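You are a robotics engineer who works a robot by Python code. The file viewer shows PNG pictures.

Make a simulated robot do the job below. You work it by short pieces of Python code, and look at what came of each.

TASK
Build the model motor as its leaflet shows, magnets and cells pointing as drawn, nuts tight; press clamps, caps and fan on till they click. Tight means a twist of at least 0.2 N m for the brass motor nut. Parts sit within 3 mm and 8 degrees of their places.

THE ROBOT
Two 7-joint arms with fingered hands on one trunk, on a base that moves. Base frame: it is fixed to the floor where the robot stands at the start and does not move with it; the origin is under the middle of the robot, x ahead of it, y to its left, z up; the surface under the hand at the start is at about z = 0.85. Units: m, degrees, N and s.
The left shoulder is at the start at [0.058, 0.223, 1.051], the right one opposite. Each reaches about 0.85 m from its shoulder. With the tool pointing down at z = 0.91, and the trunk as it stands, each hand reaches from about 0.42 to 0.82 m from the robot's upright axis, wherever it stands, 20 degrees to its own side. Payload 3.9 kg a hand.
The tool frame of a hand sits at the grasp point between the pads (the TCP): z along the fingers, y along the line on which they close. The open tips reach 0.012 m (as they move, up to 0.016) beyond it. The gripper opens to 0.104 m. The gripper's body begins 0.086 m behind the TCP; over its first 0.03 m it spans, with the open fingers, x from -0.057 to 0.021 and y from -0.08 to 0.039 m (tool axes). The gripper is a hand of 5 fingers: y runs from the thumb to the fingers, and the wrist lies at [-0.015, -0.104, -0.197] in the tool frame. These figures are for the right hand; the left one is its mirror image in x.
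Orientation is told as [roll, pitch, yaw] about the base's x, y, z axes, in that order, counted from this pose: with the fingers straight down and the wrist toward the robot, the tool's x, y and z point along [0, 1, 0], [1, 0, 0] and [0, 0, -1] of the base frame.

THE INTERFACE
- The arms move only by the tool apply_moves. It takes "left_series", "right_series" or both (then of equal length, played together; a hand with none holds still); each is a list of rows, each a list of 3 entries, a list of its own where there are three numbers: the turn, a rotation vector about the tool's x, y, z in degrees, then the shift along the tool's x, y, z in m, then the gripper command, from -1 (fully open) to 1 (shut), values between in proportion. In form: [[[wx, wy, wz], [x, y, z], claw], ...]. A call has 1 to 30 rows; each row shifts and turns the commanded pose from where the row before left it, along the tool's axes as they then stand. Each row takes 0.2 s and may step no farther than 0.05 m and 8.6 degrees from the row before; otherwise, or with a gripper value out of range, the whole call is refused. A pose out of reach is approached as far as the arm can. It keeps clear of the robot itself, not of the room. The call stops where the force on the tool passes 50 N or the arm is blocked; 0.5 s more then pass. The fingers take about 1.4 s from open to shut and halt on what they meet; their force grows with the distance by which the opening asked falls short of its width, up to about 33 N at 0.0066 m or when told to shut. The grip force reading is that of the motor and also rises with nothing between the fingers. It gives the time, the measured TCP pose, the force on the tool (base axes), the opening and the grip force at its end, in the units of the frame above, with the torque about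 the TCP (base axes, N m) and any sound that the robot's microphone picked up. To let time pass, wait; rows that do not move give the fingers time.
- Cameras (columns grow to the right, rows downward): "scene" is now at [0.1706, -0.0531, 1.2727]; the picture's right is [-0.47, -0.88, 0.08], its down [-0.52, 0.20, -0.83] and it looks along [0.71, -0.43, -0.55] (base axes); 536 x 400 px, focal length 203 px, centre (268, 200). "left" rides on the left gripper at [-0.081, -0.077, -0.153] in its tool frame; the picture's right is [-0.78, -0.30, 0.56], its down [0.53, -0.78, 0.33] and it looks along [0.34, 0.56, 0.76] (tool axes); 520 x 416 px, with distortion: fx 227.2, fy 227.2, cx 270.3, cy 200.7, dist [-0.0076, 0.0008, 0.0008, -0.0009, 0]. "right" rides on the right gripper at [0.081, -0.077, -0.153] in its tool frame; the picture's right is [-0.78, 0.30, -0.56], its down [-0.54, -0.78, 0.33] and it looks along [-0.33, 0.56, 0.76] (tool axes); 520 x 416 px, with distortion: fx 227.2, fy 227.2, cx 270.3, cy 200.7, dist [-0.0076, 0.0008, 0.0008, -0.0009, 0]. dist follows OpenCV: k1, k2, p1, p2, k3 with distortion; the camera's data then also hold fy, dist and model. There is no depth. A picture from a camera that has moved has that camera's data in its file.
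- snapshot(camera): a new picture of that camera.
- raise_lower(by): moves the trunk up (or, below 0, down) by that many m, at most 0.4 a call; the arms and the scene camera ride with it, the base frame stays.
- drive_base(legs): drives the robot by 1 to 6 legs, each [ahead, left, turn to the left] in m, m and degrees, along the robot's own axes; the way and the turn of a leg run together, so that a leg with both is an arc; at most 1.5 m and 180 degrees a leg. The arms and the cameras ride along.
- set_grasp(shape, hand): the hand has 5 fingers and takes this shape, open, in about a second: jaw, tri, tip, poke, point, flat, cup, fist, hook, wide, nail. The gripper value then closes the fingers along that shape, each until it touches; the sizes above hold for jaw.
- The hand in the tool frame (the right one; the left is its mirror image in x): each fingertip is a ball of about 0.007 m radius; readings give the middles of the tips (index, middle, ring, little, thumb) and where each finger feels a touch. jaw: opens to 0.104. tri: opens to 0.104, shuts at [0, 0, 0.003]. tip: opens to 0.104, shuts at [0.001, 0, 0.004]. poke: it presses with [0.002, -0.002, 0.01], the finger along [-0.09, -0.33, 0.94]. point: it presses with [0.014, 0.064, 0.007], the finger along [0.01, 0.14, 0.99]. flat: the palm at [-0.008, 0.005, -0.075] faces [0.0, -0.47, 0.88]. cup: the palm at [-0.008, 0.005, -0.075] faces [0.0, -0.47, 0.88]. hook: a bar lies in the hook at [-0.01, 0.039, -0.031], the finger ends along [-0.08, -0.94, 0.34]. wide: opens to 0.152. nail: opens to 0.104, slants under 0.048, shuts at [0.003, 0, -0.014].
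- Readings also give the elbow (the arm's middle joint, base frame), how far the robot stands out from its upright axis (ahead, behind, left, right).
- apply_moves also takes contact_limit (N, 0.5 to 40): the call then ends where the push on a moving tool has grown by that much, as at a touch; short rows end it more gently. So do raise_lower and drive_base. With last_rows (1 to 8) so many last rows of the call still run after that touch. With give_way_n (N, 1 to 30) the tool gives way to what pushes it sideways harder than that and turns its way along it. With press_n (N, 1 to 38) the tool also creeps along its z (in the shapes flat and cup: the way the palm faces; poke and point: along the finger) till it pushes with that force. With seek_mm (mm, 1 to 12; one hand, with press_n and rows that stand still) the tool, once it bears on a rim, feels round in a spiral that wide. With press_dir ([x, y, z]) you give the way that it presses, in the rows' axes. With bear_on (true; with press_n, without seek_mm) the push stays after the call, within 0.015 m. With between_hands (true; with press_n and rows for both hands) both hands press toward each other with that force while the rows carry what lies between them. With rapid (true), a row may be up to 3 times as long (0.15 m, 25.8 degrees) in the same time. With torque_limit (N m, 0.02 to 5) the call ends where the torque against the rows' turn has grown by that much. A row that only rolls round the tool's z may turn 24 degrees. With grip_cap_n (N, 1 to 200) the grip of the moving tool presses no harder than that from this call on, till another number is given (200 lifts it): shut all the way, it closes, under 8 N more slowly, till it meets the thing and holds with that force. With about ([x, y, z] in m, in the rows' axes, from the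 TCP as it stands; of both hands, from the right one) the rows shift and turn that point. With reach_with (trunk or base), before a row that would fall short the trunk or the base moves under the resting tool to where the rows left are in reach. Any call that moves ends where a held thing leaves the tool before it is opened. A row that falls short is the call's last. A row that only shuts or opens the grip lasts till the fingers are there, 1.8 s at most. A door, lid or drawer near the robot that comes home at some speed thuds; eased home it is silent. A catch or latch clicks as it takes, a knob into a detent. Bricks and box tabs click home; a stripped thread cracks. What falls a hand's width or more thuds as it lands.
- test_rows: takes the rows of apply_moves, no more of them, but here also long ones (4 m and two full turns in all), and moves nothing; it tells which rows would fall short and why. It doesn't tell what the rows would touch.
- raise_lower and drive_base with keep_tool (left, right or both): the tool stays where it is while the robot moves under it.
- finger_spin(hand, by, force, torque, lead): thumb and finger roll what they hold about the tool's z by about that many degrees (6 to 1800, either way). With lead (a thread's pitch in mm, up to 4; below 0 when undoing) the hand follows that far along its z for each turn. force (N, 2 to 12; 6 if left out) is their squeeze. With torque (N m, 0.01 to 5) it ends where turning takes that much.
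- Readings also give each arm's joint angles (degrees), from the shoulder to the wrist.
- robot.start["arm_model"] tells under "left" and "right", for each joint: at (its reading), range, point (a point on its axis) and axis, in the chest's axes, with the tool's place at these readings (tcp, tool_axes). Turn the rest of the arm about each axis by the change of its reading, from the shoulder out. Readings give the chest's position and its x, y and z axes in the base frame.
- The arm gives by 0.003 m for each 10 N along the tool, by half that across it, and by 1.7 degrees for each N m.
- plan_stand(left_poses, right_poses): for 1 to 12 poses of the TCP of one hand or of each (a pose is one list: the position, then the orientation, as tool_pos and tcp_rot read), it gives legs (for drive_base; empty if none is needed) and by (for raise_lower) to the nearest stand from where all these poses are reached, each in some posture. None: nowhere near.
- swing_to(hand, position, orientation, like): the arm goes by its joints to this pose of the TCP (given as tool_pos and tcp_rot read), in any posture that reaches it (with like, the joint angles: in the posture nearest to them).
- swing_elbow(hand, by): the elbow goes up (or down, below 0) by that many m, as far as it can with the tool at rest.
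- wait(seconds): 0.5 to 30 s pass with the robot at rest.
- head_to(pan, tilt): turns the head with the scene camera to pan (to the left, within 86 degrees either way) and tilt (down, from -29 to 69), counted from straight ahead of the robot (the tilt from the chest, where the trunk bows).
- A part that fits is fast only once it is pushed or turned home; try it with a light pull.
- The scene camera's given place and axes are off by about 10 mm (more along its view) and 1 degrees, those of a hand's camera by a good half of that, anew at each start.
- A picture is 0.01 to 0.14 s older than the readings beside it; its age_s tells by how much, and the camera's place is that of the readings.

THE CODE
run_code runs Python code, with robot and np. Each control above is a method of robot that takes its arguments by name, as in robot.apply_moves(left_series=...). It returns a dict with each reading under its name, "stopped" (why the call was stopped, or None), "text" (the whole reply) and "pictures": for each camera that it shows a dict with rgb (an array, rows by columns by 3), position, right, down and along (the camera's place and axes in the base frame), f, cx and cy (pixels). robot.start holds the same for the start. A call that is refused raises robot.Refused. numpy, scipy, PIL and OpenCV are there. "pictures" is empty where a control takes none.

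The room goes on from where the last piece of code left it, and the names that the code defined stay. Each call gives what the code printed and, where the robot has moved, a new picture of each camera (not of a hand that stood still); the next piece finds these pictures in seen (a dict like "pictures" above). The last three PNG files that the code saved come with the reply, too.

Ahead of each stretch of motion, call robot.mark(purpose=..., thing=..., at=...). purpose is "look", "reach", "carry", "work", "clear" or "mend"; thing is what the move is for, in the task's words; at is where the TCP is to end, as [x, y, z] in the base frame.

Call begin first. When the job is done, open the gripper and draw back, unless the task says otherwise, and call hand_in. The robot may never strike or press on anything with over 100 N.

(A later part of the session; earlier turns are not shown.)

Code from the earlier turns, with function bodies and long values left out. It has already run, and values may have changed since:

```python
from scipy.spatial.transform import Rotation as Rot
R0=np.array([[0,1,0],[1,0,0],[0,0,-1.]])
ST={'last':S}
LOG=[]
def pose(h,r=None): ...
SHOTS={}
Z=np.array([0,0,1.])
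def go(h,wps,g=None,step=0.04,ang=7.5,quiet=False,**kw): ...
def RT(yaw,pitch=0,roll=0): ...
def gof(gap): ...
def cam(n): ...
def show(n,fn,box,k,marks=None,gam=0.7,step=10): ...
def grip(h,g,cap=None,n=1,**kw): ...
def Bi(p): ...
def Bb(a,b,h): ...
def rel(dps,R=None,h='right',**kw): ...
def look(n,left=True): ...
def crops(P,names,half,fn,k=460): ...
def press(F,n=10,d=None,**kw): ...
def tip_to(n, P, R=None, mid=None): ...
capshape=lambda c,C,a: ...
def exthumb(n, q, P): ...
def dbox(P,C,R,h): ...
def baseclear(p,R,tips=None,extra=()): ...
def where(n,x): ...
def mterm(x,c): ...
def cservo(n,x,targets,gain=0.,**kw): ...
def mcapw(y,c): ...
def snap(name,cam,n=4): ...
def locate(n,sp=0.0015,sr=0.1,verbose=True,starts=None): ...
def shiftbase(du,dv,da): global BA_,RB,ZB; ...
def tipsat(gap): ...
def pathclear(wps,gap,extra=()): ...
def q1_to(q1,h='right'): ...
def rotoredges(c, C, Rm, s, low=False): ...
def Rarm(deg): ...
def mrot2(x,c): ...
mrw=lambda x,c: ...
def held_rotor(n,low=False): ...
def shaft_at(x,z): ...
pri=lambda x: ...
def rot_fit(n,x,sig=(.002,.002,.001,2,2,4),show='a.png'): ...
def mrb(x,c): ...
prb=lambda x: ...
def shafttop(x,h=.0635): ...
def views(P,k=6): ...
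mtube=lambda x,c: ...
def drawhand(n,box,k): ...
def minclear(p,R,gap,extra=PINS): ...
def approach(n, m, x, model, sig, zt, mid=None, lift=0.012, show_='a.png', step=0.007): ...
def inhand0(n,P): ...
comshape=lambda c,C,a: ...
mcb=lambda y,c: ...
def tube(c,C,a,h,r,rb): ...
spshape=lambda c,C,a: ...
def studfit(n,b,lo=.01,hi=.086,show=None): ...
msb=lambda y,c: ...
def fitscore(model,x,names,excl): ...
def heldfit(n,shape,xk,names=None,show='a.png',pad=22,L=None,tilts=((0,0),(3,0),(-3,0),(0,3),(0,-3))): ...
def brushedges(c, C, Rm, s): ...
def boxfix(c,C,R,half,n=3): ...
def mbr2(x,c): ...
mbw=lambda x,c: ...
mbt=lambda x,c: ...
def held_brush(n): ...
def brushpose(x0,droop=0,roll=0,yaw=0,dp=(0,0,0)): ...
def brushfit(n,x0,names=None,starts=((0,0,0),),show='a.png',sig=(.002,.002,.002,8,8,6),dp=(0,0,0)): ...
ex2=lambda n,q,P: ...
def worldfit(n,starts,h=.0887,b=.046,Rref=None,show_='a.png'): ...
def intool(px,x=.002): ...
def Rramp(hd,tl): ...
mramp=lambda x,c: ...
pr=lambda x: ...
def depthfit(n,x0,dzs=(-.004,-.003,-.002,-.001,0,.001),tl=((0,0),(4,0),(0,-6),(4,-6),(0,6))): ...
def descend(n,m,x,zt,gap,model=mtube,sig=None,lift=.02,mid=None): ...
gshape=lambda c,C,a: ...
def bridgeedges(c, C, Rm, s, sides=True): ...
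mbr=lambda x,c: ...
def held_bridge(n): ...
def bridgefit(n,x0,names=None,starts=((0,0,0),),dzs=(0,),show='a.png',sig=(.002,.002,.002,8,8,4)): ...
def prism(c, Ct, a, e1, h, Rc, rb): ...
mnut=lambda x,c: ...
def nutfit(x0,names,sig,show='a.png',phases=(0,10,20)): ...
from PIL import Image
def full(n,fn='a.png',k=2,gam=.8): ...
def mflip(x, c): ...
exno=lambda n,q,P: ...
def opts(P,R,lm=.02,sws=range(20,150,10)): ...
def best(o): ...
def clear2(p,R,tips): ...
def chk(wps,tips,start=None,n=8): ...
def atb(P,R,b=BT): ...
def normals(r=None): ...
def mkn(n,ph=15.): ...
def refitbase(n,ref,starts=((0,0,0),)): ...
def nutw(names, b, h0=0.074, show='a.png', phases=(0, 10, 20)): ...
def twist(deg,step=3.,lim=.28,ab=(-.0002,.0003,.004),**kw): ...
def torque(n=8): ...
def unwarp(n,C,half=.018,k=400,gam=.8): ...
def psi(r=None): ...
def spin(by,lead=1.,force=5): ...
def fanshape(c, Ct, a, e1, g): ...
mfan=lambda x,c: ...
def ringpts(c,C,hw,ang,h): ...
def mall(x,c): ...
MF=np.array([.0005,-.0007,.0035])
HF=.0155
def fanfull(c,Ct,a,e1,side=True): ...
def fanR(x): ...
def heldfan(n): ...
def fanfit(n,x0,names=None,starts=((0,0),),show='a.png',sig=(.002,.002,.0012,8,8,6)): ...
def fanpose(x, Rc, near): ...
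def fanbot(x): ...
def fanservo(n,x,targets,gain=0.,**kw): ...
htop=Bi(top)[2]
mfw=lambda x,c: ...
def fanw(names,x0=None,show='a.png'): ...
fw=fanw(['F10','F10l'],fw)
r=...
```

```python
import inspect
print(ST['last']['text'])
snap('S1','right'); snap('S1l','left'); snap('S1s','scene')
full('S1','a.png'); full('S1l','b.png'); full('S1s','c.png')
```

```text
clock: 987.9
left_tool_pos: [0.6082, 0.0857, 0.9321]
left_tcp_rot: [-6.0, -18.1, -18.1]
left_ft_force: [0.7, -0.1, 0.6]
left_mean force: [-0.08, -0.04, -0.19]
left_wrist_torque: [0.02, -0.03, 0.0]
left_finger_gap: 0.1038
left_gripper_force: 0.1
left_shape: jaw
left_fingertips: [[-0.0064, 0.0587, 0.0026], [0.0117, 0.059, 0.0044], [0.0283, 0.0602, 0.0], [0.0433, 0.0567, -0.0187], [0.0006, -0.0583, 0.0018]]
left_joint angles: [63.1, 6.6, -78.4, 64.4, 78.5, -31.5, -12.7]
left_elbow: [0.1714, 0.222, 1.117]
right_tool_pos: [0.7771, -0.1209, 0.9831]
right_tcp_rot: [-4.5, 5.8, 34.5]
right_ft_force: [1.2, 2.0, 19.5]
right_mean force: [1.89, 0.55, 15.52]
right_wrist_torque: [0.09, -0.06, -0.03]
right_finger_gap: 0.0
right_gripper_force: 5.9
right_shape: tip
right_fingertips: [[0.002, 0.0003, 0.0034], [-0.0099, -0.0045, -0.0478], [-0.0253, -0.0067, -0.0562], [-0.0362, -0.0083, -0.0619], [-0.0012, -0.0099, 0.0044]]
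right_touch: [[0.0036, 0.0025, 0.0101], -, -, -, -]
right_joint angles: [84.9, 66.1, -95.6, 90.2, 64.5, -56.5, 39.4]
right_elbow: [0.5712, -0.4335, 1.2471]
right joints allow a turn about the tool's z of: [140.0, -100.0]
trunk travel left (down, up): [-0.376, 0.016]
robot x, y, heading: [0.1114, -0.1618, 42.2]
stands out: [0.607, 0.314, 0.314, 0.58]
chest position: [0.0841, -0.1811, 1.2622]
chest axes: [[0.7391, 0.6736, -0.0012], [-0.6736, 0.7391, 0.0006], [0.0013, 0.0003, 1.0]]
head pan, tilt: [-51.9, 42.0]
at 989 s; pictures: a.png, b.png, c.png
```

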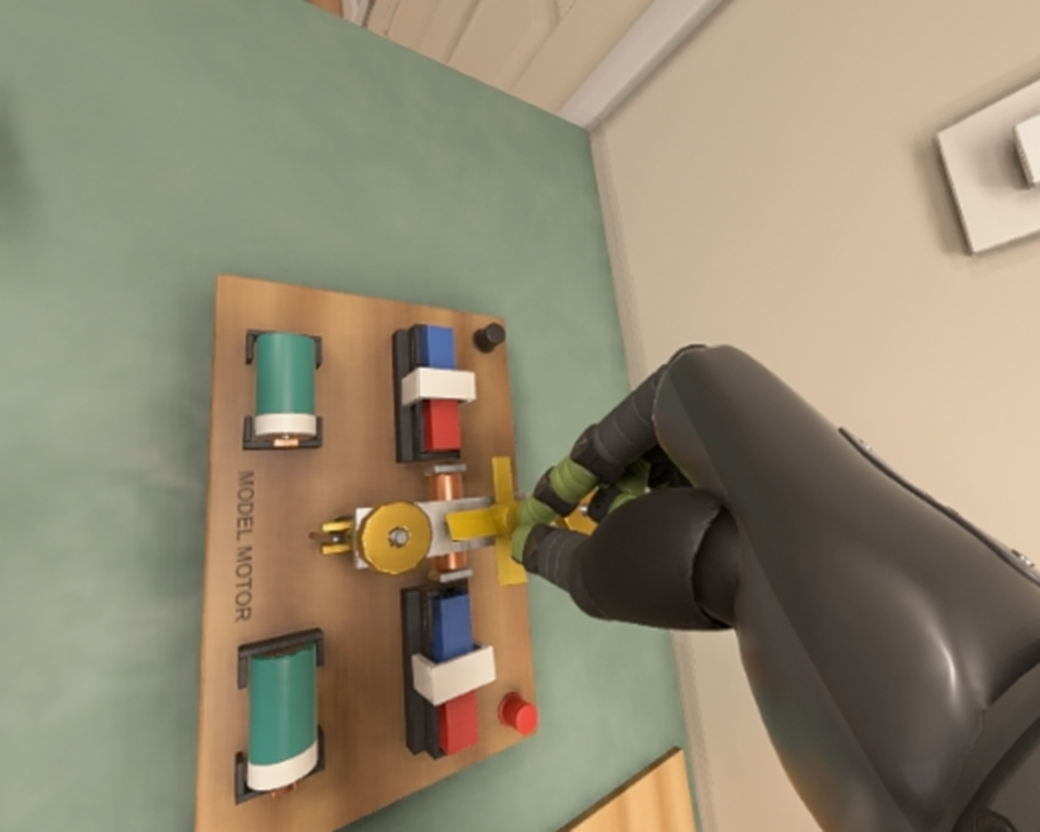

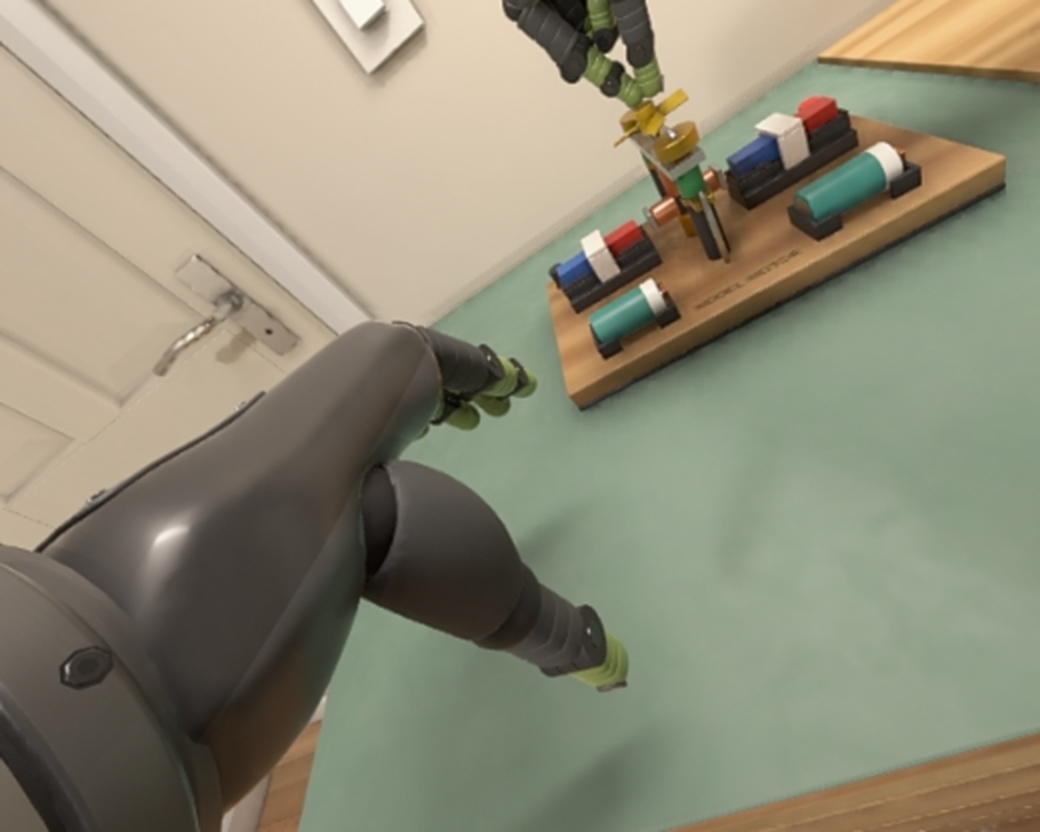

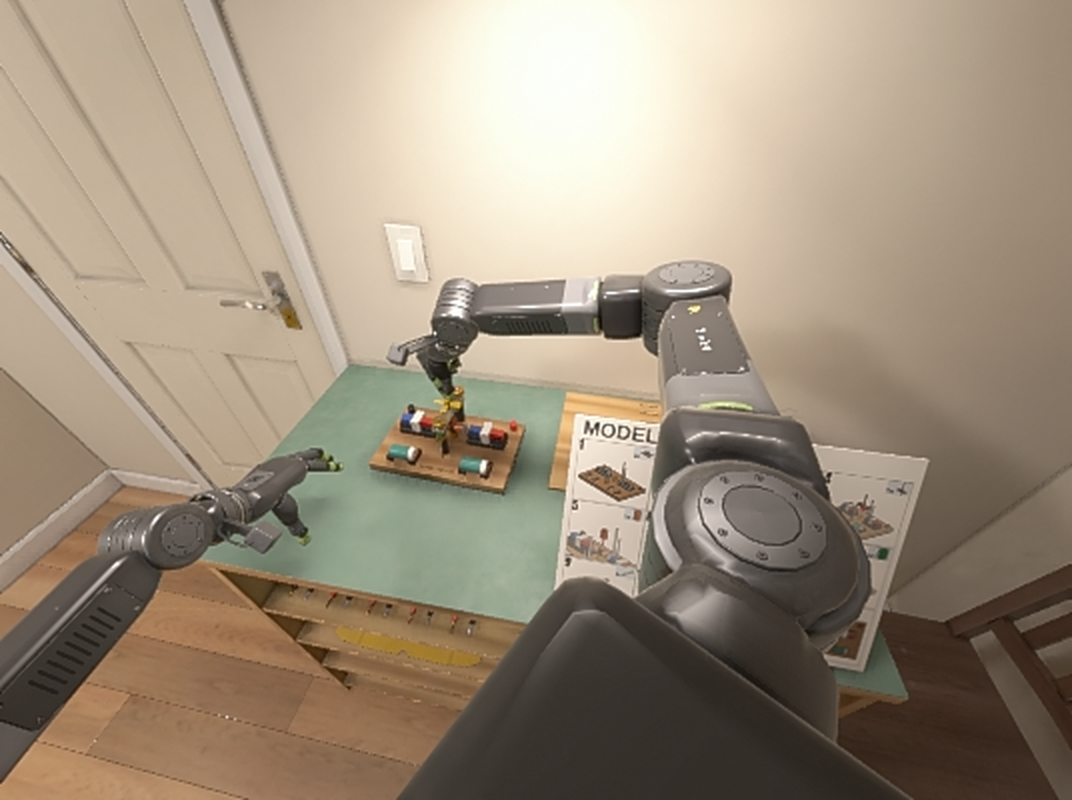

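```python
for r in LOG[-22:]:
    p,R=pose('right',r)
    Rr=Rot.from_euler('z',20.4,degrees=True).as_matrix()@R@R0.T
    e=Rot.from_matrix(Rr).as_euler('xyz',degrees=True)
    t=np.array(r['right_fingertips'])
    print(r['clock'],(1e3*Bi(p)).round(1),'roll,pitch,yaw',e.round(1),'F',r['right_ft_force'],'gap',r['right_finger_gap'],'gf',r['right_gripper_force'],'idx',(1e3*t[0]).round(1),'th',(1e3*t[4]).round(1),[l for l in r['text'].split('\n') if 'heard' in l], r['stopped'])
print(HF, htop, MF)
```

```text
950.6 [  2.3 -46.2  88.2] roll,pitch,yaw [-0.4 -1.3 78.9] F [1.7, -4.1, -0.5] gap 0.016 gf 23.3 idx [ 8.8 16.2  4.3] th [ -0.8 -16.9   2.8] [] None
951.4 [  0.8 -43.2  86.8] roll,pitch,yaw [-0.4 -1.2 73.8] F [1.2, -3.0, 0.5] gap 0.016 gf 24.3 idx [ 9.9 14.8  4.8] th [ -0.8 -16.9   2.8] [] None
952.2 [  0.9 -43.3  86.8] roll,pitch,yaw [-0.1 -0.9 69. ] F [2.2, -2.4, -0.1] gap 0.016 gf 24.1 idx [ 9.9 14.8  4.8] th [ -0.8 -16.9   2.8] [] None
953.1 [  1.1 -43.   86.8] roll,pitch,yaw [-0.5 -1.3 62.8] F [2.6, -4.0, 0.4] gap 0.0155 gf 23.8 idx [ 8.  14.5  4.3] th [ -0.8 -16.9   2.8] [] None
953.7 [  1.2 -43.9  87.7] roll,pitch,yaw [-0.3 -1.2 57.2] F [2.9, -4.4, 1.4] gap 0.0157 gf 24.5 idx [ 9.1 17.   4. ] th [ -0.1 -16.8   2.7] [] None
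954.5 [  1.2 -43.9  87.6] roll,pitch,yaw [-0.4 -1.1 51.1] F [1.3, -3.7, 0.7] gap 0.0163 gf 24.1 idx [ 7.2 14.8  4.2] th [ -1.2 -16.8   2.4] [] None
956.5 [  1.7 -45.4  88.4] roll,pitch,yaw [-0.3 -1.2 51. ] F [0.6, -0.3, -0.6] gap 0.0347 gf 0.0 idx [ 8.4 23.   3.4] th [  0.2 -25.2   3. ] [] None
958.0 [  0.1 -43.5 126.9] roll,pitch,yaw [-0.4 -1.  50.4] F [0.1, -0.2, -0.1] gap 0.0347 gf 0.0 idx [ 9.4 23.8  4.1] th [  0.2 -25.2   3. ] [] None
958.9 [ -0.3 -43.6 127.3] roll,pitch,yaw [-0.4 -1.  50.4] F [-1.2, -0.2, 0.1] gap 0.0935 gf 0.1 idx [-0.2 58.1  2.1] th [ -0.6 -59.    1.2] [] None
963.3 [381.3   5.   34.2] roll,pitch,yaw [  0.   -2.8 141.1] F [-0.8, 0.0, -0.5] gap 0.0399 gf 0.1 idx [ 0.8 27.   3.2] th [  0.1 -28.    3.1] [] None
965.0 [379.2   6.1   9.1] roll,pitch,yaw [  0.   -2.8 141.1] F [-0.2, 0.3, 0.2] gap 0.0214 gf 0.0 idx [ 0.4 16.7  3.4] th [  0.3 -17.6   2.9] [] None
966.7 [380.3   5.9   1.2] roll,pitch,yaw [  0.   -2.8 141.1] F [-0.4, -0.3, 0.2] gap 0.0216 gf 0.1 idx [ 0.4 16.7  3.4] th [  0.3 -17.6   2.9] [] None
968.4 [380.1   6.1   1.6] roll,pitch,yaw [  0.   -2.8 141.1] F [0.0, -0.7, 1.4] gap 0.0141 gf 4.0 idx [ 0.6 12.9  3.7] th [ -1.3 -12.7   2.1] [] None
969.8 [380.2   5.8  11.9] roll,pitch,yaw [  0.   -2.8 141.1] F [-0.1, -0.7, 0.8] gap 0.0141 gf 3.8 idx [ 0.6 12.9  3.7] th [ -1.3 -12.7   2.1] [] None
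974.9 [  1.5  -1.3 123.5] roll,pitch,yaw [-5.   1.4 55.3] F [0.1, -0.5, 1.1] gap 0.0148 gf 3.4 idx [ 0.6 12.9  3.7] th [ -1.3 -12.7   2.1] [] None
976.8 [  0.1  -1.4 112.1] roll,pitch,yaw [-6.5  1.9 55.3] F [0.1, -0.2, -0.1] gap 0.0148 gf 3.6 idx [ 0.6 12.9  3.7] th [ -1.3 -12.7   2.1] [] None
979.4 [ 0.8 -0.9 97.6] roll,pitch,yaw [-6.5  1.9 55.3] F [0.6, 0.0, -0.7] gap 0.0153 gf 3.0 idx [ 0.6 12.9  3.7] th [ -1.3 -12.7   2.1] ['heard: snap'] stopped in row 10 (right hand): the force on the tool changed by as much as was asked; the commanded pose now lies on the row's line, as far along as the tool got
980.7 [ 0.9 -0.9 97.7] roll,pitch,yaw [-6.5  1.9 55.3] F [0.6, -0.1, -0.5] gap 0.0232 gf 0.1 idx [-0.3 18.2  3.8] th [ -0.1 -18.4   2.2] [] None
982.1 [  4.6   1.4 117.6] roll,pitch,yaw [-4.9  7.  55. ] F [0.1, 0.4, -0.4] gap 0.0242 gf 0.1 idx [-0.3 18.2  3.8] th [ -1.1 -19.3   2.9] [] None
984.3 [  4.8   1.4 117.5] roll,pitch,yaw [-5.   6.9 54.9] F [0.6, 0.3, -0.1] gap 0.0 gf 6.1 idx [2.8 3.9 3.9] th [-0.5 -5.6  3.4] [] None
985.9 [  1.3   2.1 112.8] roll,pitch,yaw [-5.   6.9 54.9] F [0.5, 0.4, 0.9] gap 0.0 gf 5.8 idx [2.1 3.4 3.7] th [-0.5 -5.6  3.4] [] stopped in row 6 (right hand): the force on the tool changed by as much as was asked; the commanded pose now lies on the row's line, as far along as the tool got
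987.9 [ -0.    2.  110.4] roll,pitch,yaw [-4.5  5.8 54.9] F [1.2, 2.0, 19.5] gap 0.0 gf 5.9 idx [2.  0.3 3.4] th [-1.2 -9.9  4.4] [] None
0.0155 0.09896757067520567 [ 0.0005 -0.0007  0.0035]
at 989 s; pictures: none, as the robot has not moved
```

```python
robot.mark(purpose='reach',thing='fan (to check it with a light pull)',at=Bb(-0.0005,-0.001,0.0976).tolist())
rel([Z*0.008,Z*0.016,Z*0.024])
print((1e3*Bi(pose('right')[0])).round(1))
Rf=RT(55.3,1.9,-5)
go('right',[(Bb(-0.0005,-0.001,0.116),Rf)],g=gof(0.023),ang=2)
grip('right',gof(0.023))
look('S2')
fw=fanw(['S2','S2l'],fw)
print((1e3*Bi(pose('right')[0])).round(1))
```

```text
t 990.1 stopped: None
  right uvz [-0.1557  0.7684  0.9953] xyz [ 0.7745 -0.1219  0.9953] rpy [-5.0, 6.9, 34.5] F [0.4, -0.3, -0.1] Tq [-0.02, -0.01, -0.02] gap 0.0 gf 6.1
   > right joints allow a turn about the tool's z of: [140.0, -100.0]
[  1.9  -0.  122.6]
t 991.6 stopped: None
  right uvz [-0.1579  0.7694  0.9855] xyz [ 0.7762 -0.1202  0.9855] rpy [-4.9, 2.2, 35.0] F [-0.5, 0.4, -0.1] Tq [0.01, -0.01, -0.01] gap 0.0254 gf 0.1
   > right joints allow a turn about the tool's z of: [150.0, -110.0]
t 991.8 stopped: None
  right uvz [-0.1581  0.7693  0.9854] xyz [ 0.7762 -0.12    0.9854] rpy [-4.9, 2.2, 35.0] F [-0.5, -0.3, 0.5] Tq [0.01, 0.0, 0.01] gap 0.0254 gf 0.0
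   > left_mean force: [0.13, -0.39, -0.52]
   > right_mean force: [0.12, -0.46, -0.2]
   > right joints allow a turn about the tool's z of: [150.0, -110.0]
  tips [[0.0005, 0.0186, 0.0038], [-0.0089, -0.0032, -0.0463], [-0.0253, -0.0067, -0.0544], [-0.0366, -0.0087, -0.0627], [-0.0001, -0.0204, 0.0022]]
  locate S2 rot [-0.   -0.    0.03] shift mm [-0.2   0.51  0.68] n 224 score 155 med|r| 0.22
  locate S2l rot [-0.06  0.06  0.07] shift mm [0.75 1.18 0.08] n 235 score 153 med|r| 0.24
  fan top a,b,h [ 0.44 -0.01 99.1 ] blades 0.8
[ -0.5   0.9 112.7]
at 992 s; pictures: scene, right, a.png
```

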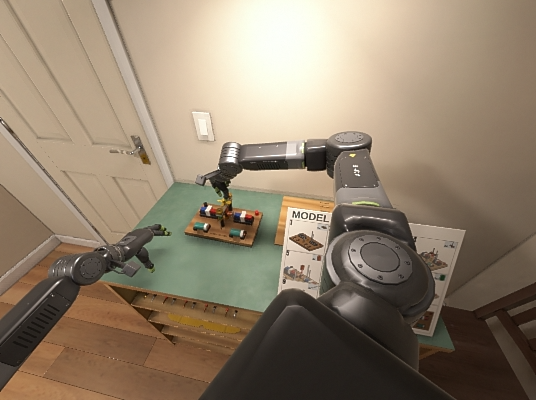

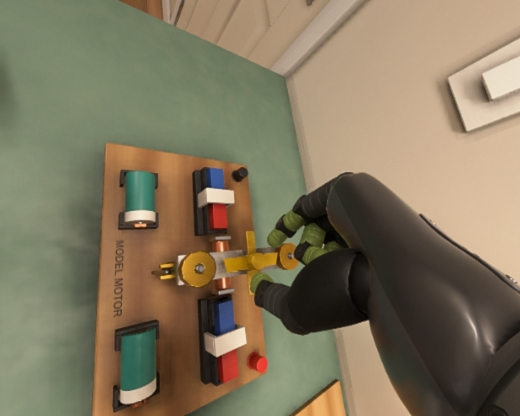

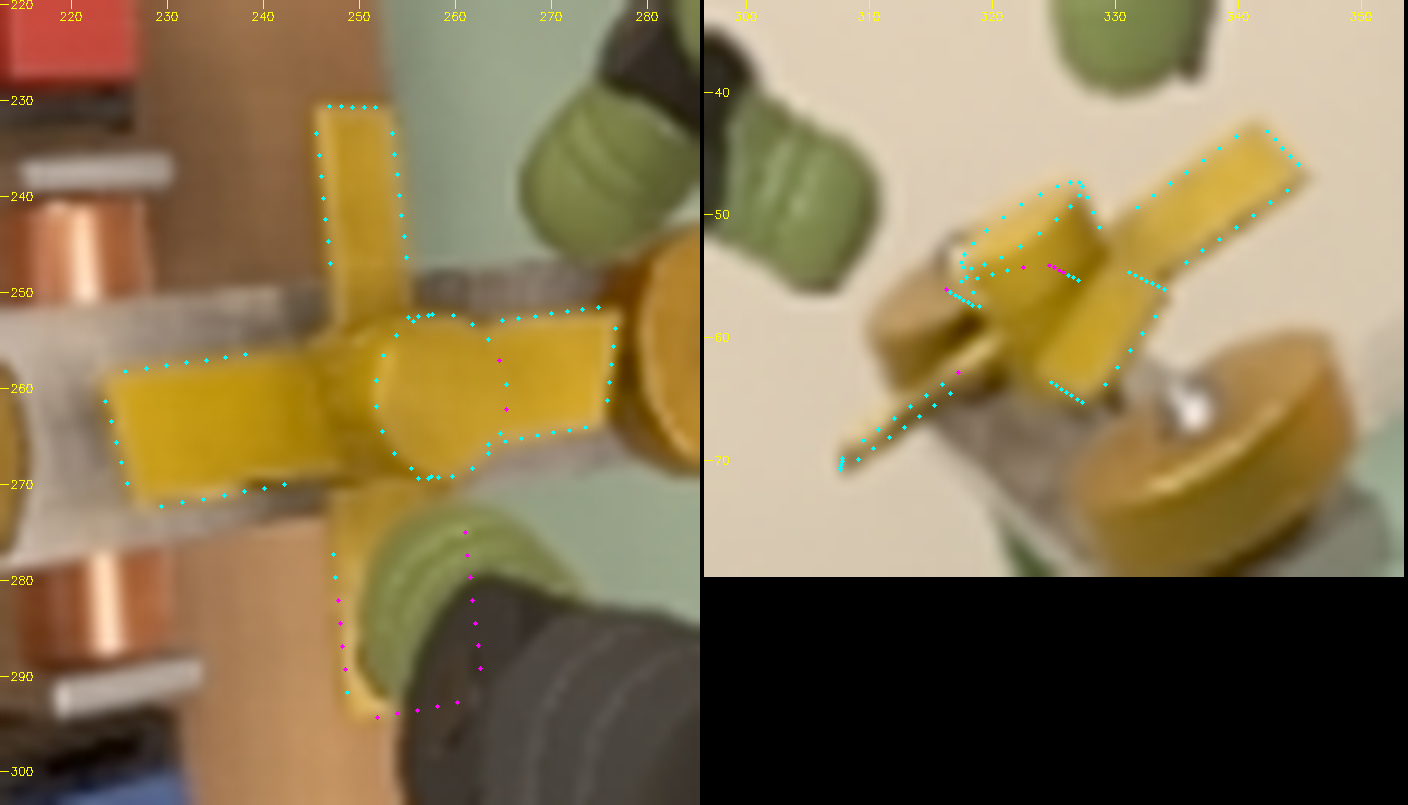

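```python
P=tip_to('S2',Bb(0.0002,0,0.0953),Rf,MF); print((1e3*Bi(P)).round(1))
chk([(P,Rf)],ST['last']['right_fingertips'],n=2)
go('right',[(P,Rf)],step=0.004,contact_limit=2.0)
look('S3'); fw=fanw(['S3','S3l'],fw)
c=cam('S3'); t=np.array(ST['last']['right_fingertips'])
print('index',(1e3*Bi(c['p']+c['R']@t[0])).round(1),'thumb',(1e3*Bi(c['p']+c['R']@t[4])).round(1),'mid',(1e3*Bi(c['p']+c['R']@MF)).round(1))
```

```text
[-0.2  0.1 98.1]
     [-0.158  0.769  0.978] {'frame': (-2, 0)}
     [-0.158  0.769  0.971] {'frame': (-9, 0)}
t 993.6 stopped: None
  right uvz [-0.156   0.7701  0.9715] xyz [ 0.7762 -0.1222  0.9715] rpy [-5.2, 1.9, 34.9] F [0.6, -0.4, -0.7] Tq [0.01, -0.01, 0.02] gap 0.0254 gf 0.1
   > right joints allow a turn about the tool's z of: [150.0, -110.0]
  locate S3 rot [-0.03 -0.01  0.09] shift mm [-1.15 -0.7   0.01] n 223 score 150 med|r| 0.25
  locate S3l rot [-0.08  0.06  0.06] shift mm [ 0.64  1.25 -0.07] n 230 score 153 med|r| 0.23
  fan top a,b,h [ 0.31 -0.1  98.9 ] blades 0.4
index [-15.1  10.9  94.4] thumb [ 17.6 -10.   97.3] mid [ 1.   0.3 95.3]
at 994 s; pictures: scene, right, a.png
```

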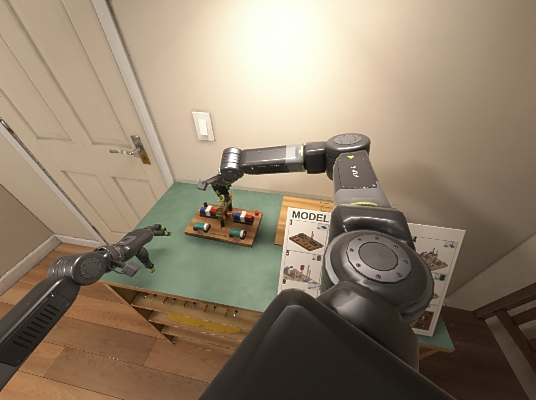

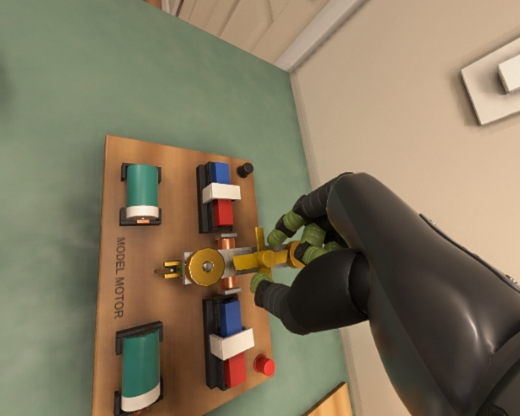

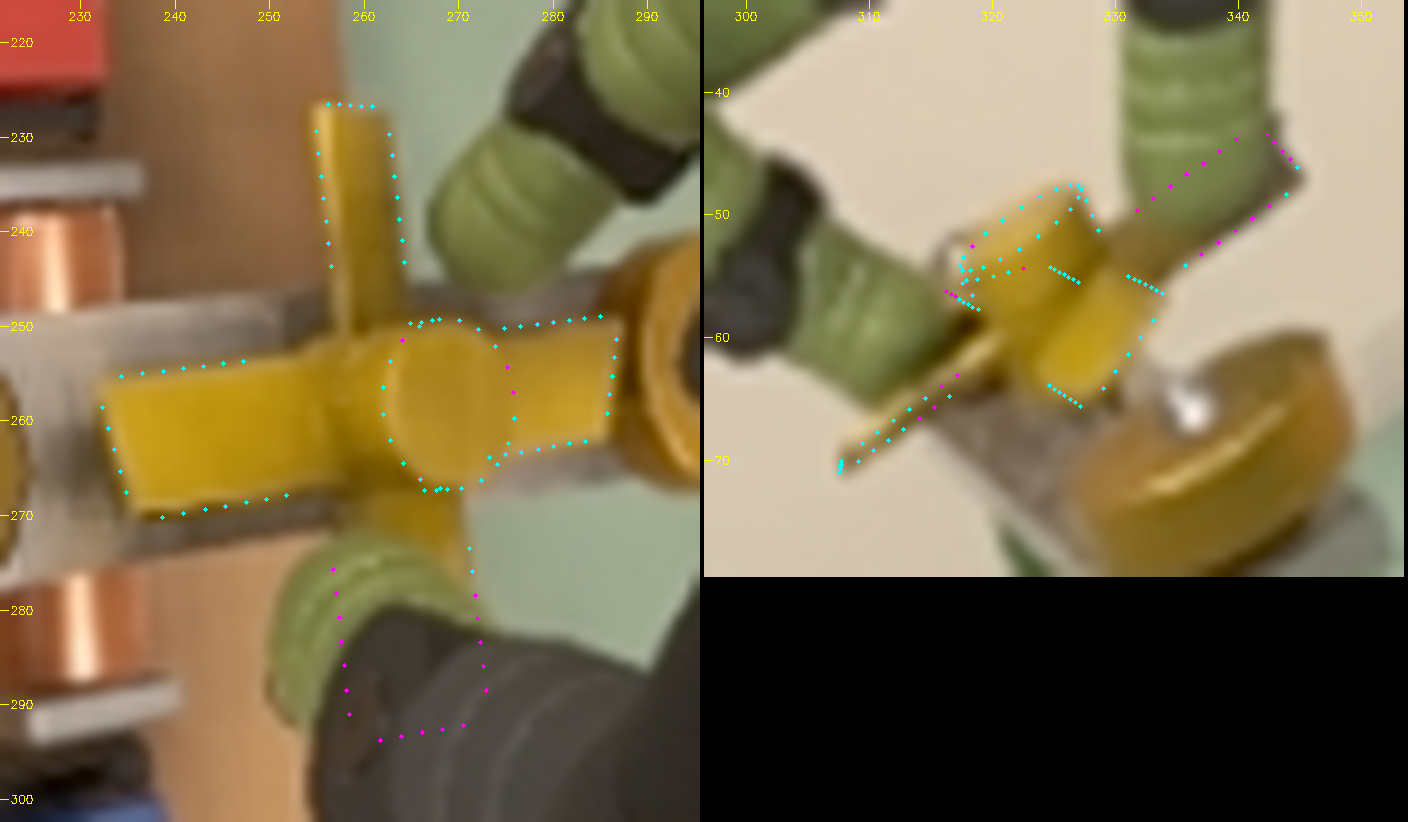

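```python
Rg=RT(55.3,1.0,-2.5)
P=tip_to('S3',Bb(0.0003,-0.0001,0.0942),Rg,MF)
go('right',[(P,Rg)],step=0.004,ang=1.5,contact_limit=2.0)
grip('right',1,cap=6,n=2); normals()
look('S4'); fw4=fanw(['S4','S4l'],fw)
c=cam('S4'); t=np.array(ST['last']['right_fingertips'])
print('index',(1e3*Bi(c['p']+c['R']@t[0])).round(1),'thumb',(1e3*Bi(c['p']+c['R']@t[4])).round(1))
```

```text
t 994.6 stopped: None
  right uvz [-0.1581  0.7689  0.9711] xyz [ 0.7758 -0.1198  0.9711] rpy [-2.6, 1.3, 35.0] F [0.6, -0.2, -0.4] Tq [0.0, -0.04, 0.01] gap 0.0254 gf 0.1
   > right joints allow a turn about the tool's z of: [150.0, -110.0]
t 996.0 stopped: None
  right uvz [-0.1584  0.7688  0.9713] xyz [ 0.7758 -0.1195  0.9713] rpy [-2.6, 1.3, 35.0] F [-0.6, 1.1, 1.1] Tq [0.03, -0.01, -0.02] gap 0.0127 gf 6.3
   > left_mean force: [-0.03, 0.15, -0.15]
   > right_mean force: [0.12, 0.31, 0.77]
   > right_touch: [[0.0004, 0.0076, 0.0062], -, -, -, [-0.0005, -0.0116, 0.0048]]
   > right joints allow a turn about the tool's z of: [150.0, -110.0]
  tips [[0.0016, 0.0099, 0.0047], [-0.009, -0.0028, -0.0501], [-0.0245, -0.0066, -0.0576], [-0.0362, -0.0077, -0.0644], [-0.0003, -0.015, 0.0017]]
  finger 0 touch-tip tool [-1.2 -2.3  1.5] uvz [ 2.6 -0.3 -1.4]
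  finger 4 touch-tip tool [-0.2  3.4  3.1] uvz [-2.5  2.2 -3.2]
  locate S4 rot [ 0.   -0.    0.08] shift mm [-0.68  0.19 -0.78] n 236 score 156 med|r| 0.26
  locate S4l rot [-0.08  0.06  0.07] shift mm [ 0.73  1.12 -0.01] n 231 score 153 med|r| 0.24
  fan top a,b,h [ 0.4  -0.11 98.97] blades 4.3
index [-10.5   4.7  92.8] thumb [11.2 -7.5 96.5]
at 996 s; pictures: scene, right, a.png
```

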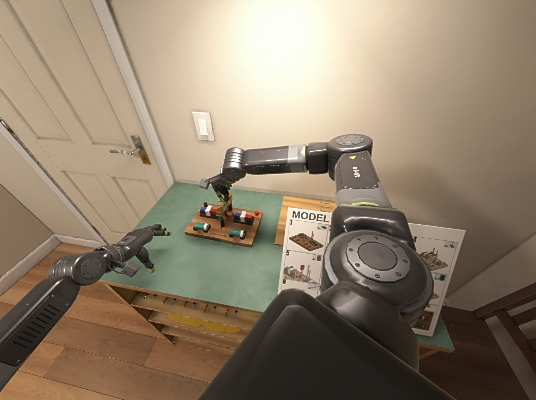

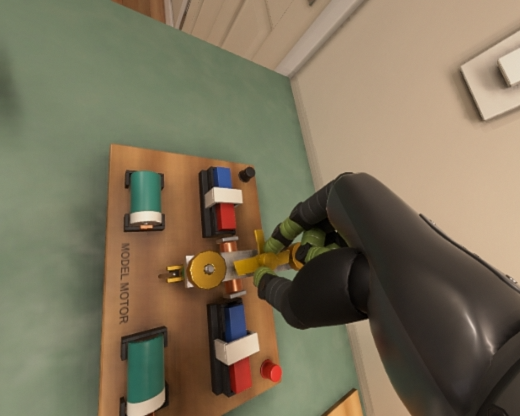

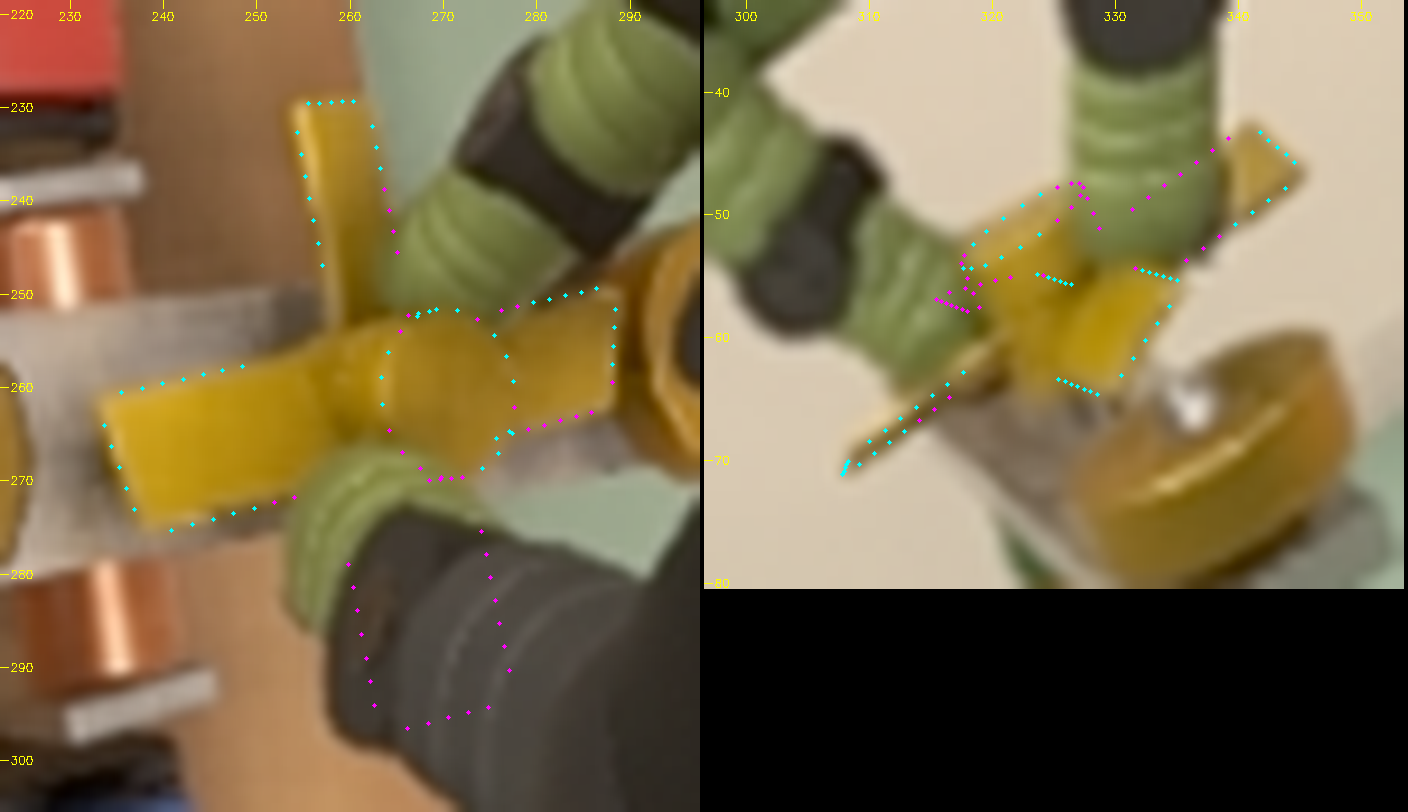

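```python
p0,Rg0=pose('right')
robot.mark(purpose='work',thing='fan (light pull to check its click)',at=(p0+Z*0.009).tolist())
rel([Z*0.006],step=0.0015,contact_limit=2.0)
look('S5'); fw5=fanw(['S5','S5l'],fw4+np.array([0,0,pose('right')[0][2]-p0[2],0]))
crops(Bb(0,0,0.055),['S4l','S5l'],0.055,'b.png',k=640)
```

```text
t 997.5 stopped: stopped in row 5 (right hand): the force on the tool changed by as much as was asked; the commanded pose now lies on the row's line, as far along as the tool got
  right uvz [-0.1589  0.7684  0.9737] xyz [ 0.7756 -0.1189  0.9737] rpy [-2.6, 1.2, 35.0] F [0.2, 0.7, -0.4] Tq [0.0, -0.03, 0.01] gap 0.0107 gf 6.5
   > right_touch: [[0.0009, 0.0074, 0.0072], -, -, -, [0.0003, -0.0092, 0.0033]]
   > right joints allow a turn about the tool's z of: [150.0, -110.0]
   > stopped in row 5 (right hand): the force on the tool changed by as much as was asked; the commanded pose now lies on the row's line, as far along as the tool got
  locate S5 rot [-0.02  0.    0.08] shift mm [ 0.01  0.28 -1.24] n 232 score 155 med|r| 0.23
  locate S5l rot [-0.06  0.05  0.07] shift mm [ 0.77  1.25 -0.09] n 222 score 151 med|r| 0.23
  fan top a,b,h [  0.38  -0.44 100.58] blades 4.1
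at 998 s; pictures: scene, a.png, b.png
```

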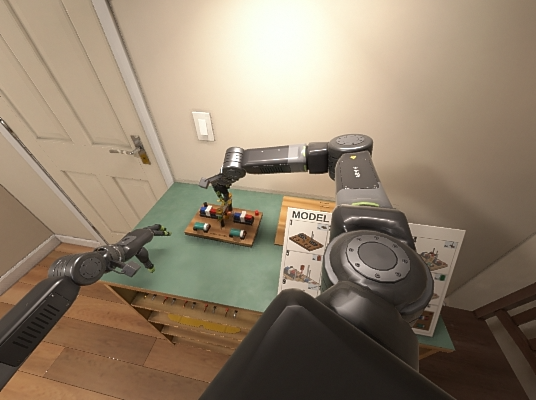

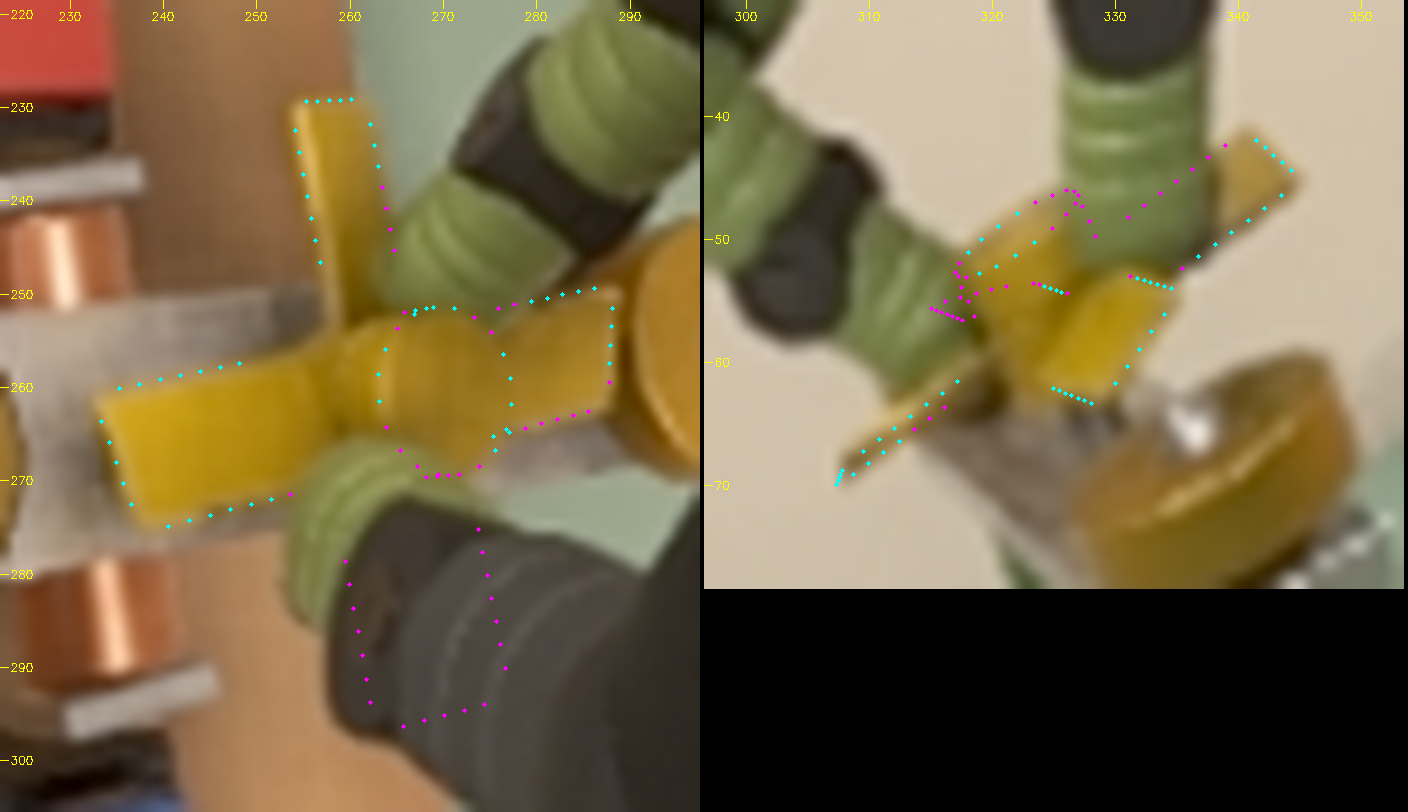

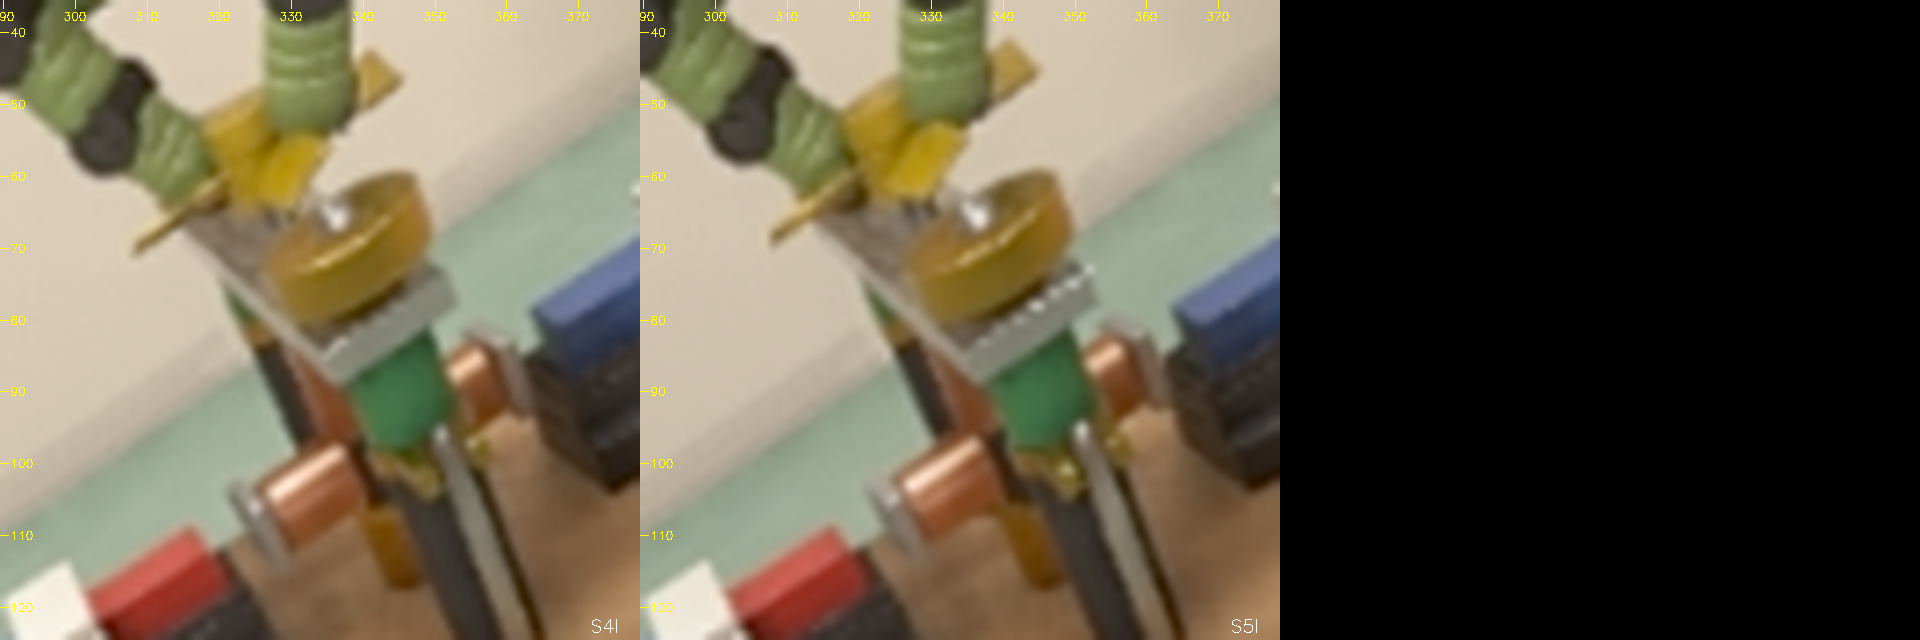

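```python
press(3,6,Z)
print('rise',1e3*(pose('right')[0][2]-p0[2]))
look('S6'); fw6=fanw(['S6','S6l'],fw5+np.array([0,0,max(0,pose('right')[0][2]-0.9737-0.001),0]))
crops(Bb(0,0,0.06),['S4l','S6l'],0.06,'b.png',k=640)
```

```text
t 999.0 stopped: None
  right uvz [-0.1581  0.7697  0.9753] xyz [ 0.7765 -0.1201  0.9753] rpy [-2.5, 1.1, 35.1] F [0.9, 1.3, -1.1] Tq [0.0, 0.04, 0.0] gap 0.0107 gf 6.0
   > left_mean force: [0.03, 0.14, 0.01]
   > right_mean force: [0.46, 0.81, -1.44]
   > right_touch: [[0.001, 0.0066, 0.0074], -, -, -, [-0.0008, -0.0089, 0.0033]]
   > right joints allow a turn about the tool's z of: [150.0, -110.0]
rise 3.9999999999998925
  locate S6 rot [-0.04  0.03  0.07] shift mm [-0.36 -0.45 -0.03] n 225 score 153 med|r| 0.21
  locate S6l rot [-0.05  0.06  0.07] shift mm [ 0.65  1.39 -0.23] n 230 score 157 med|r| 0.23
  fan top a,b,h [  0.81   0.05 102.98] blades 3.0
at 999 s; pictures: scene, a.png, b.png
```

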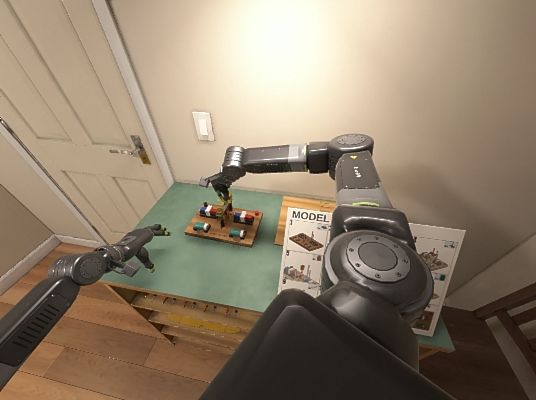

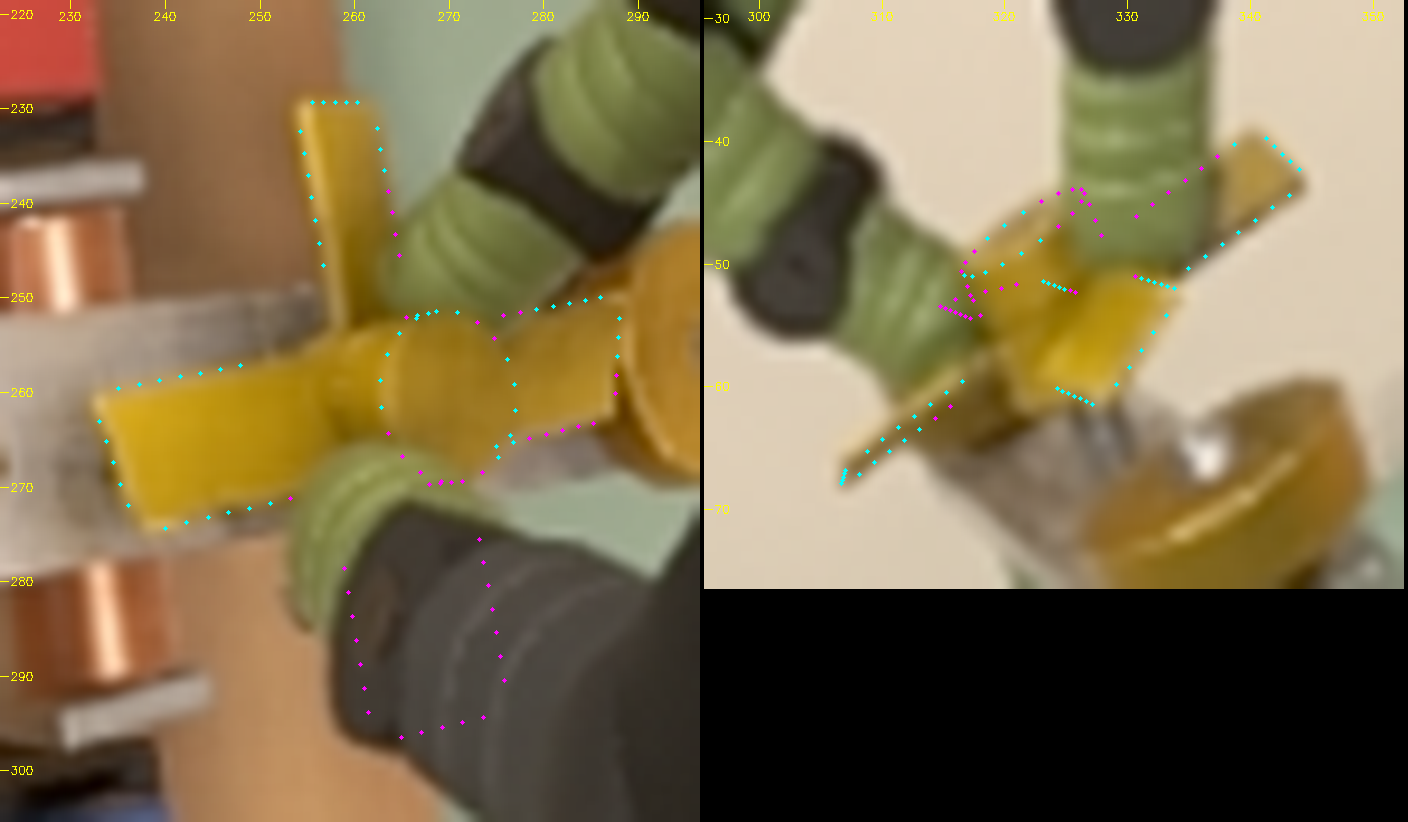

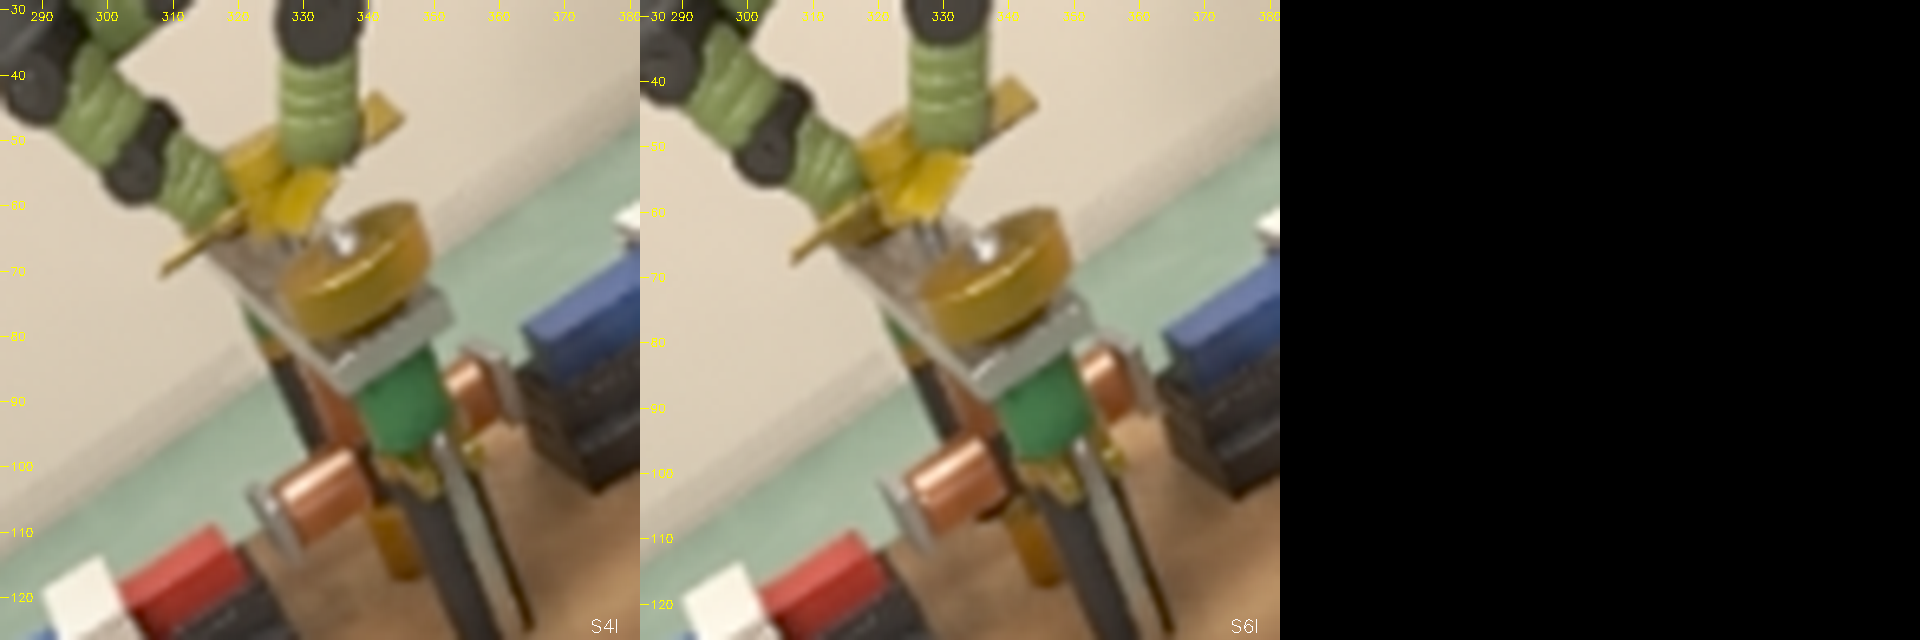

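```python
press(3.5,13,Z)
print('rise',1e3*(pose('right')[0][2]-p0[2]))
look('S7'); fw7=fanw(['S7','S7l'],fw6+np.array([0,0,max(0,pose('right')[0][2]-0.9753-0.0005),0]))
crops(Bb(0,0,0.06),['S4l','S7l'],0.06,'b.png',k=640)
```

```text
t 1001.8 stopped: None
  right uvz [-0.1583  0.7682  0.9801] xyz [ 0.7752 -0.1194  0.9801] rpy [-2.6, 1.2, 35.0] F [1.0, -0.7, -2.5] Tq [0.02, -0.02, -0.01] gap 0.0107 gf 6.3
   > left_mean force: [0.1, -0.13, -0.15]
   > right_mean force: [0.53, 0.64, -1.97]
   > right_touch: [[0.0008, 0.0078, 0.0064], -, -, -, [-0.0007, -0.0087, 0.0027]]
   > right joints allow a turn about the tool's z of: [150.0, -110.0]
rise 8.799999999999919
  locate S7 rot [-0.01 -0.01  0.11] shift mm [-0.3   0.55 -0.91] n 231 score 157 med|r| 0.22
  locate S7l rot [-0.07  0.06  0.06] shift mm [ 0.75  1.31 -0.13] n 221 score 152 med|r| 0.23
  fan top a,b,h [  0.71  -0.1  106.34] blades 4.2
at 1002 s; pictures: scene, right, a.png, b.png
```

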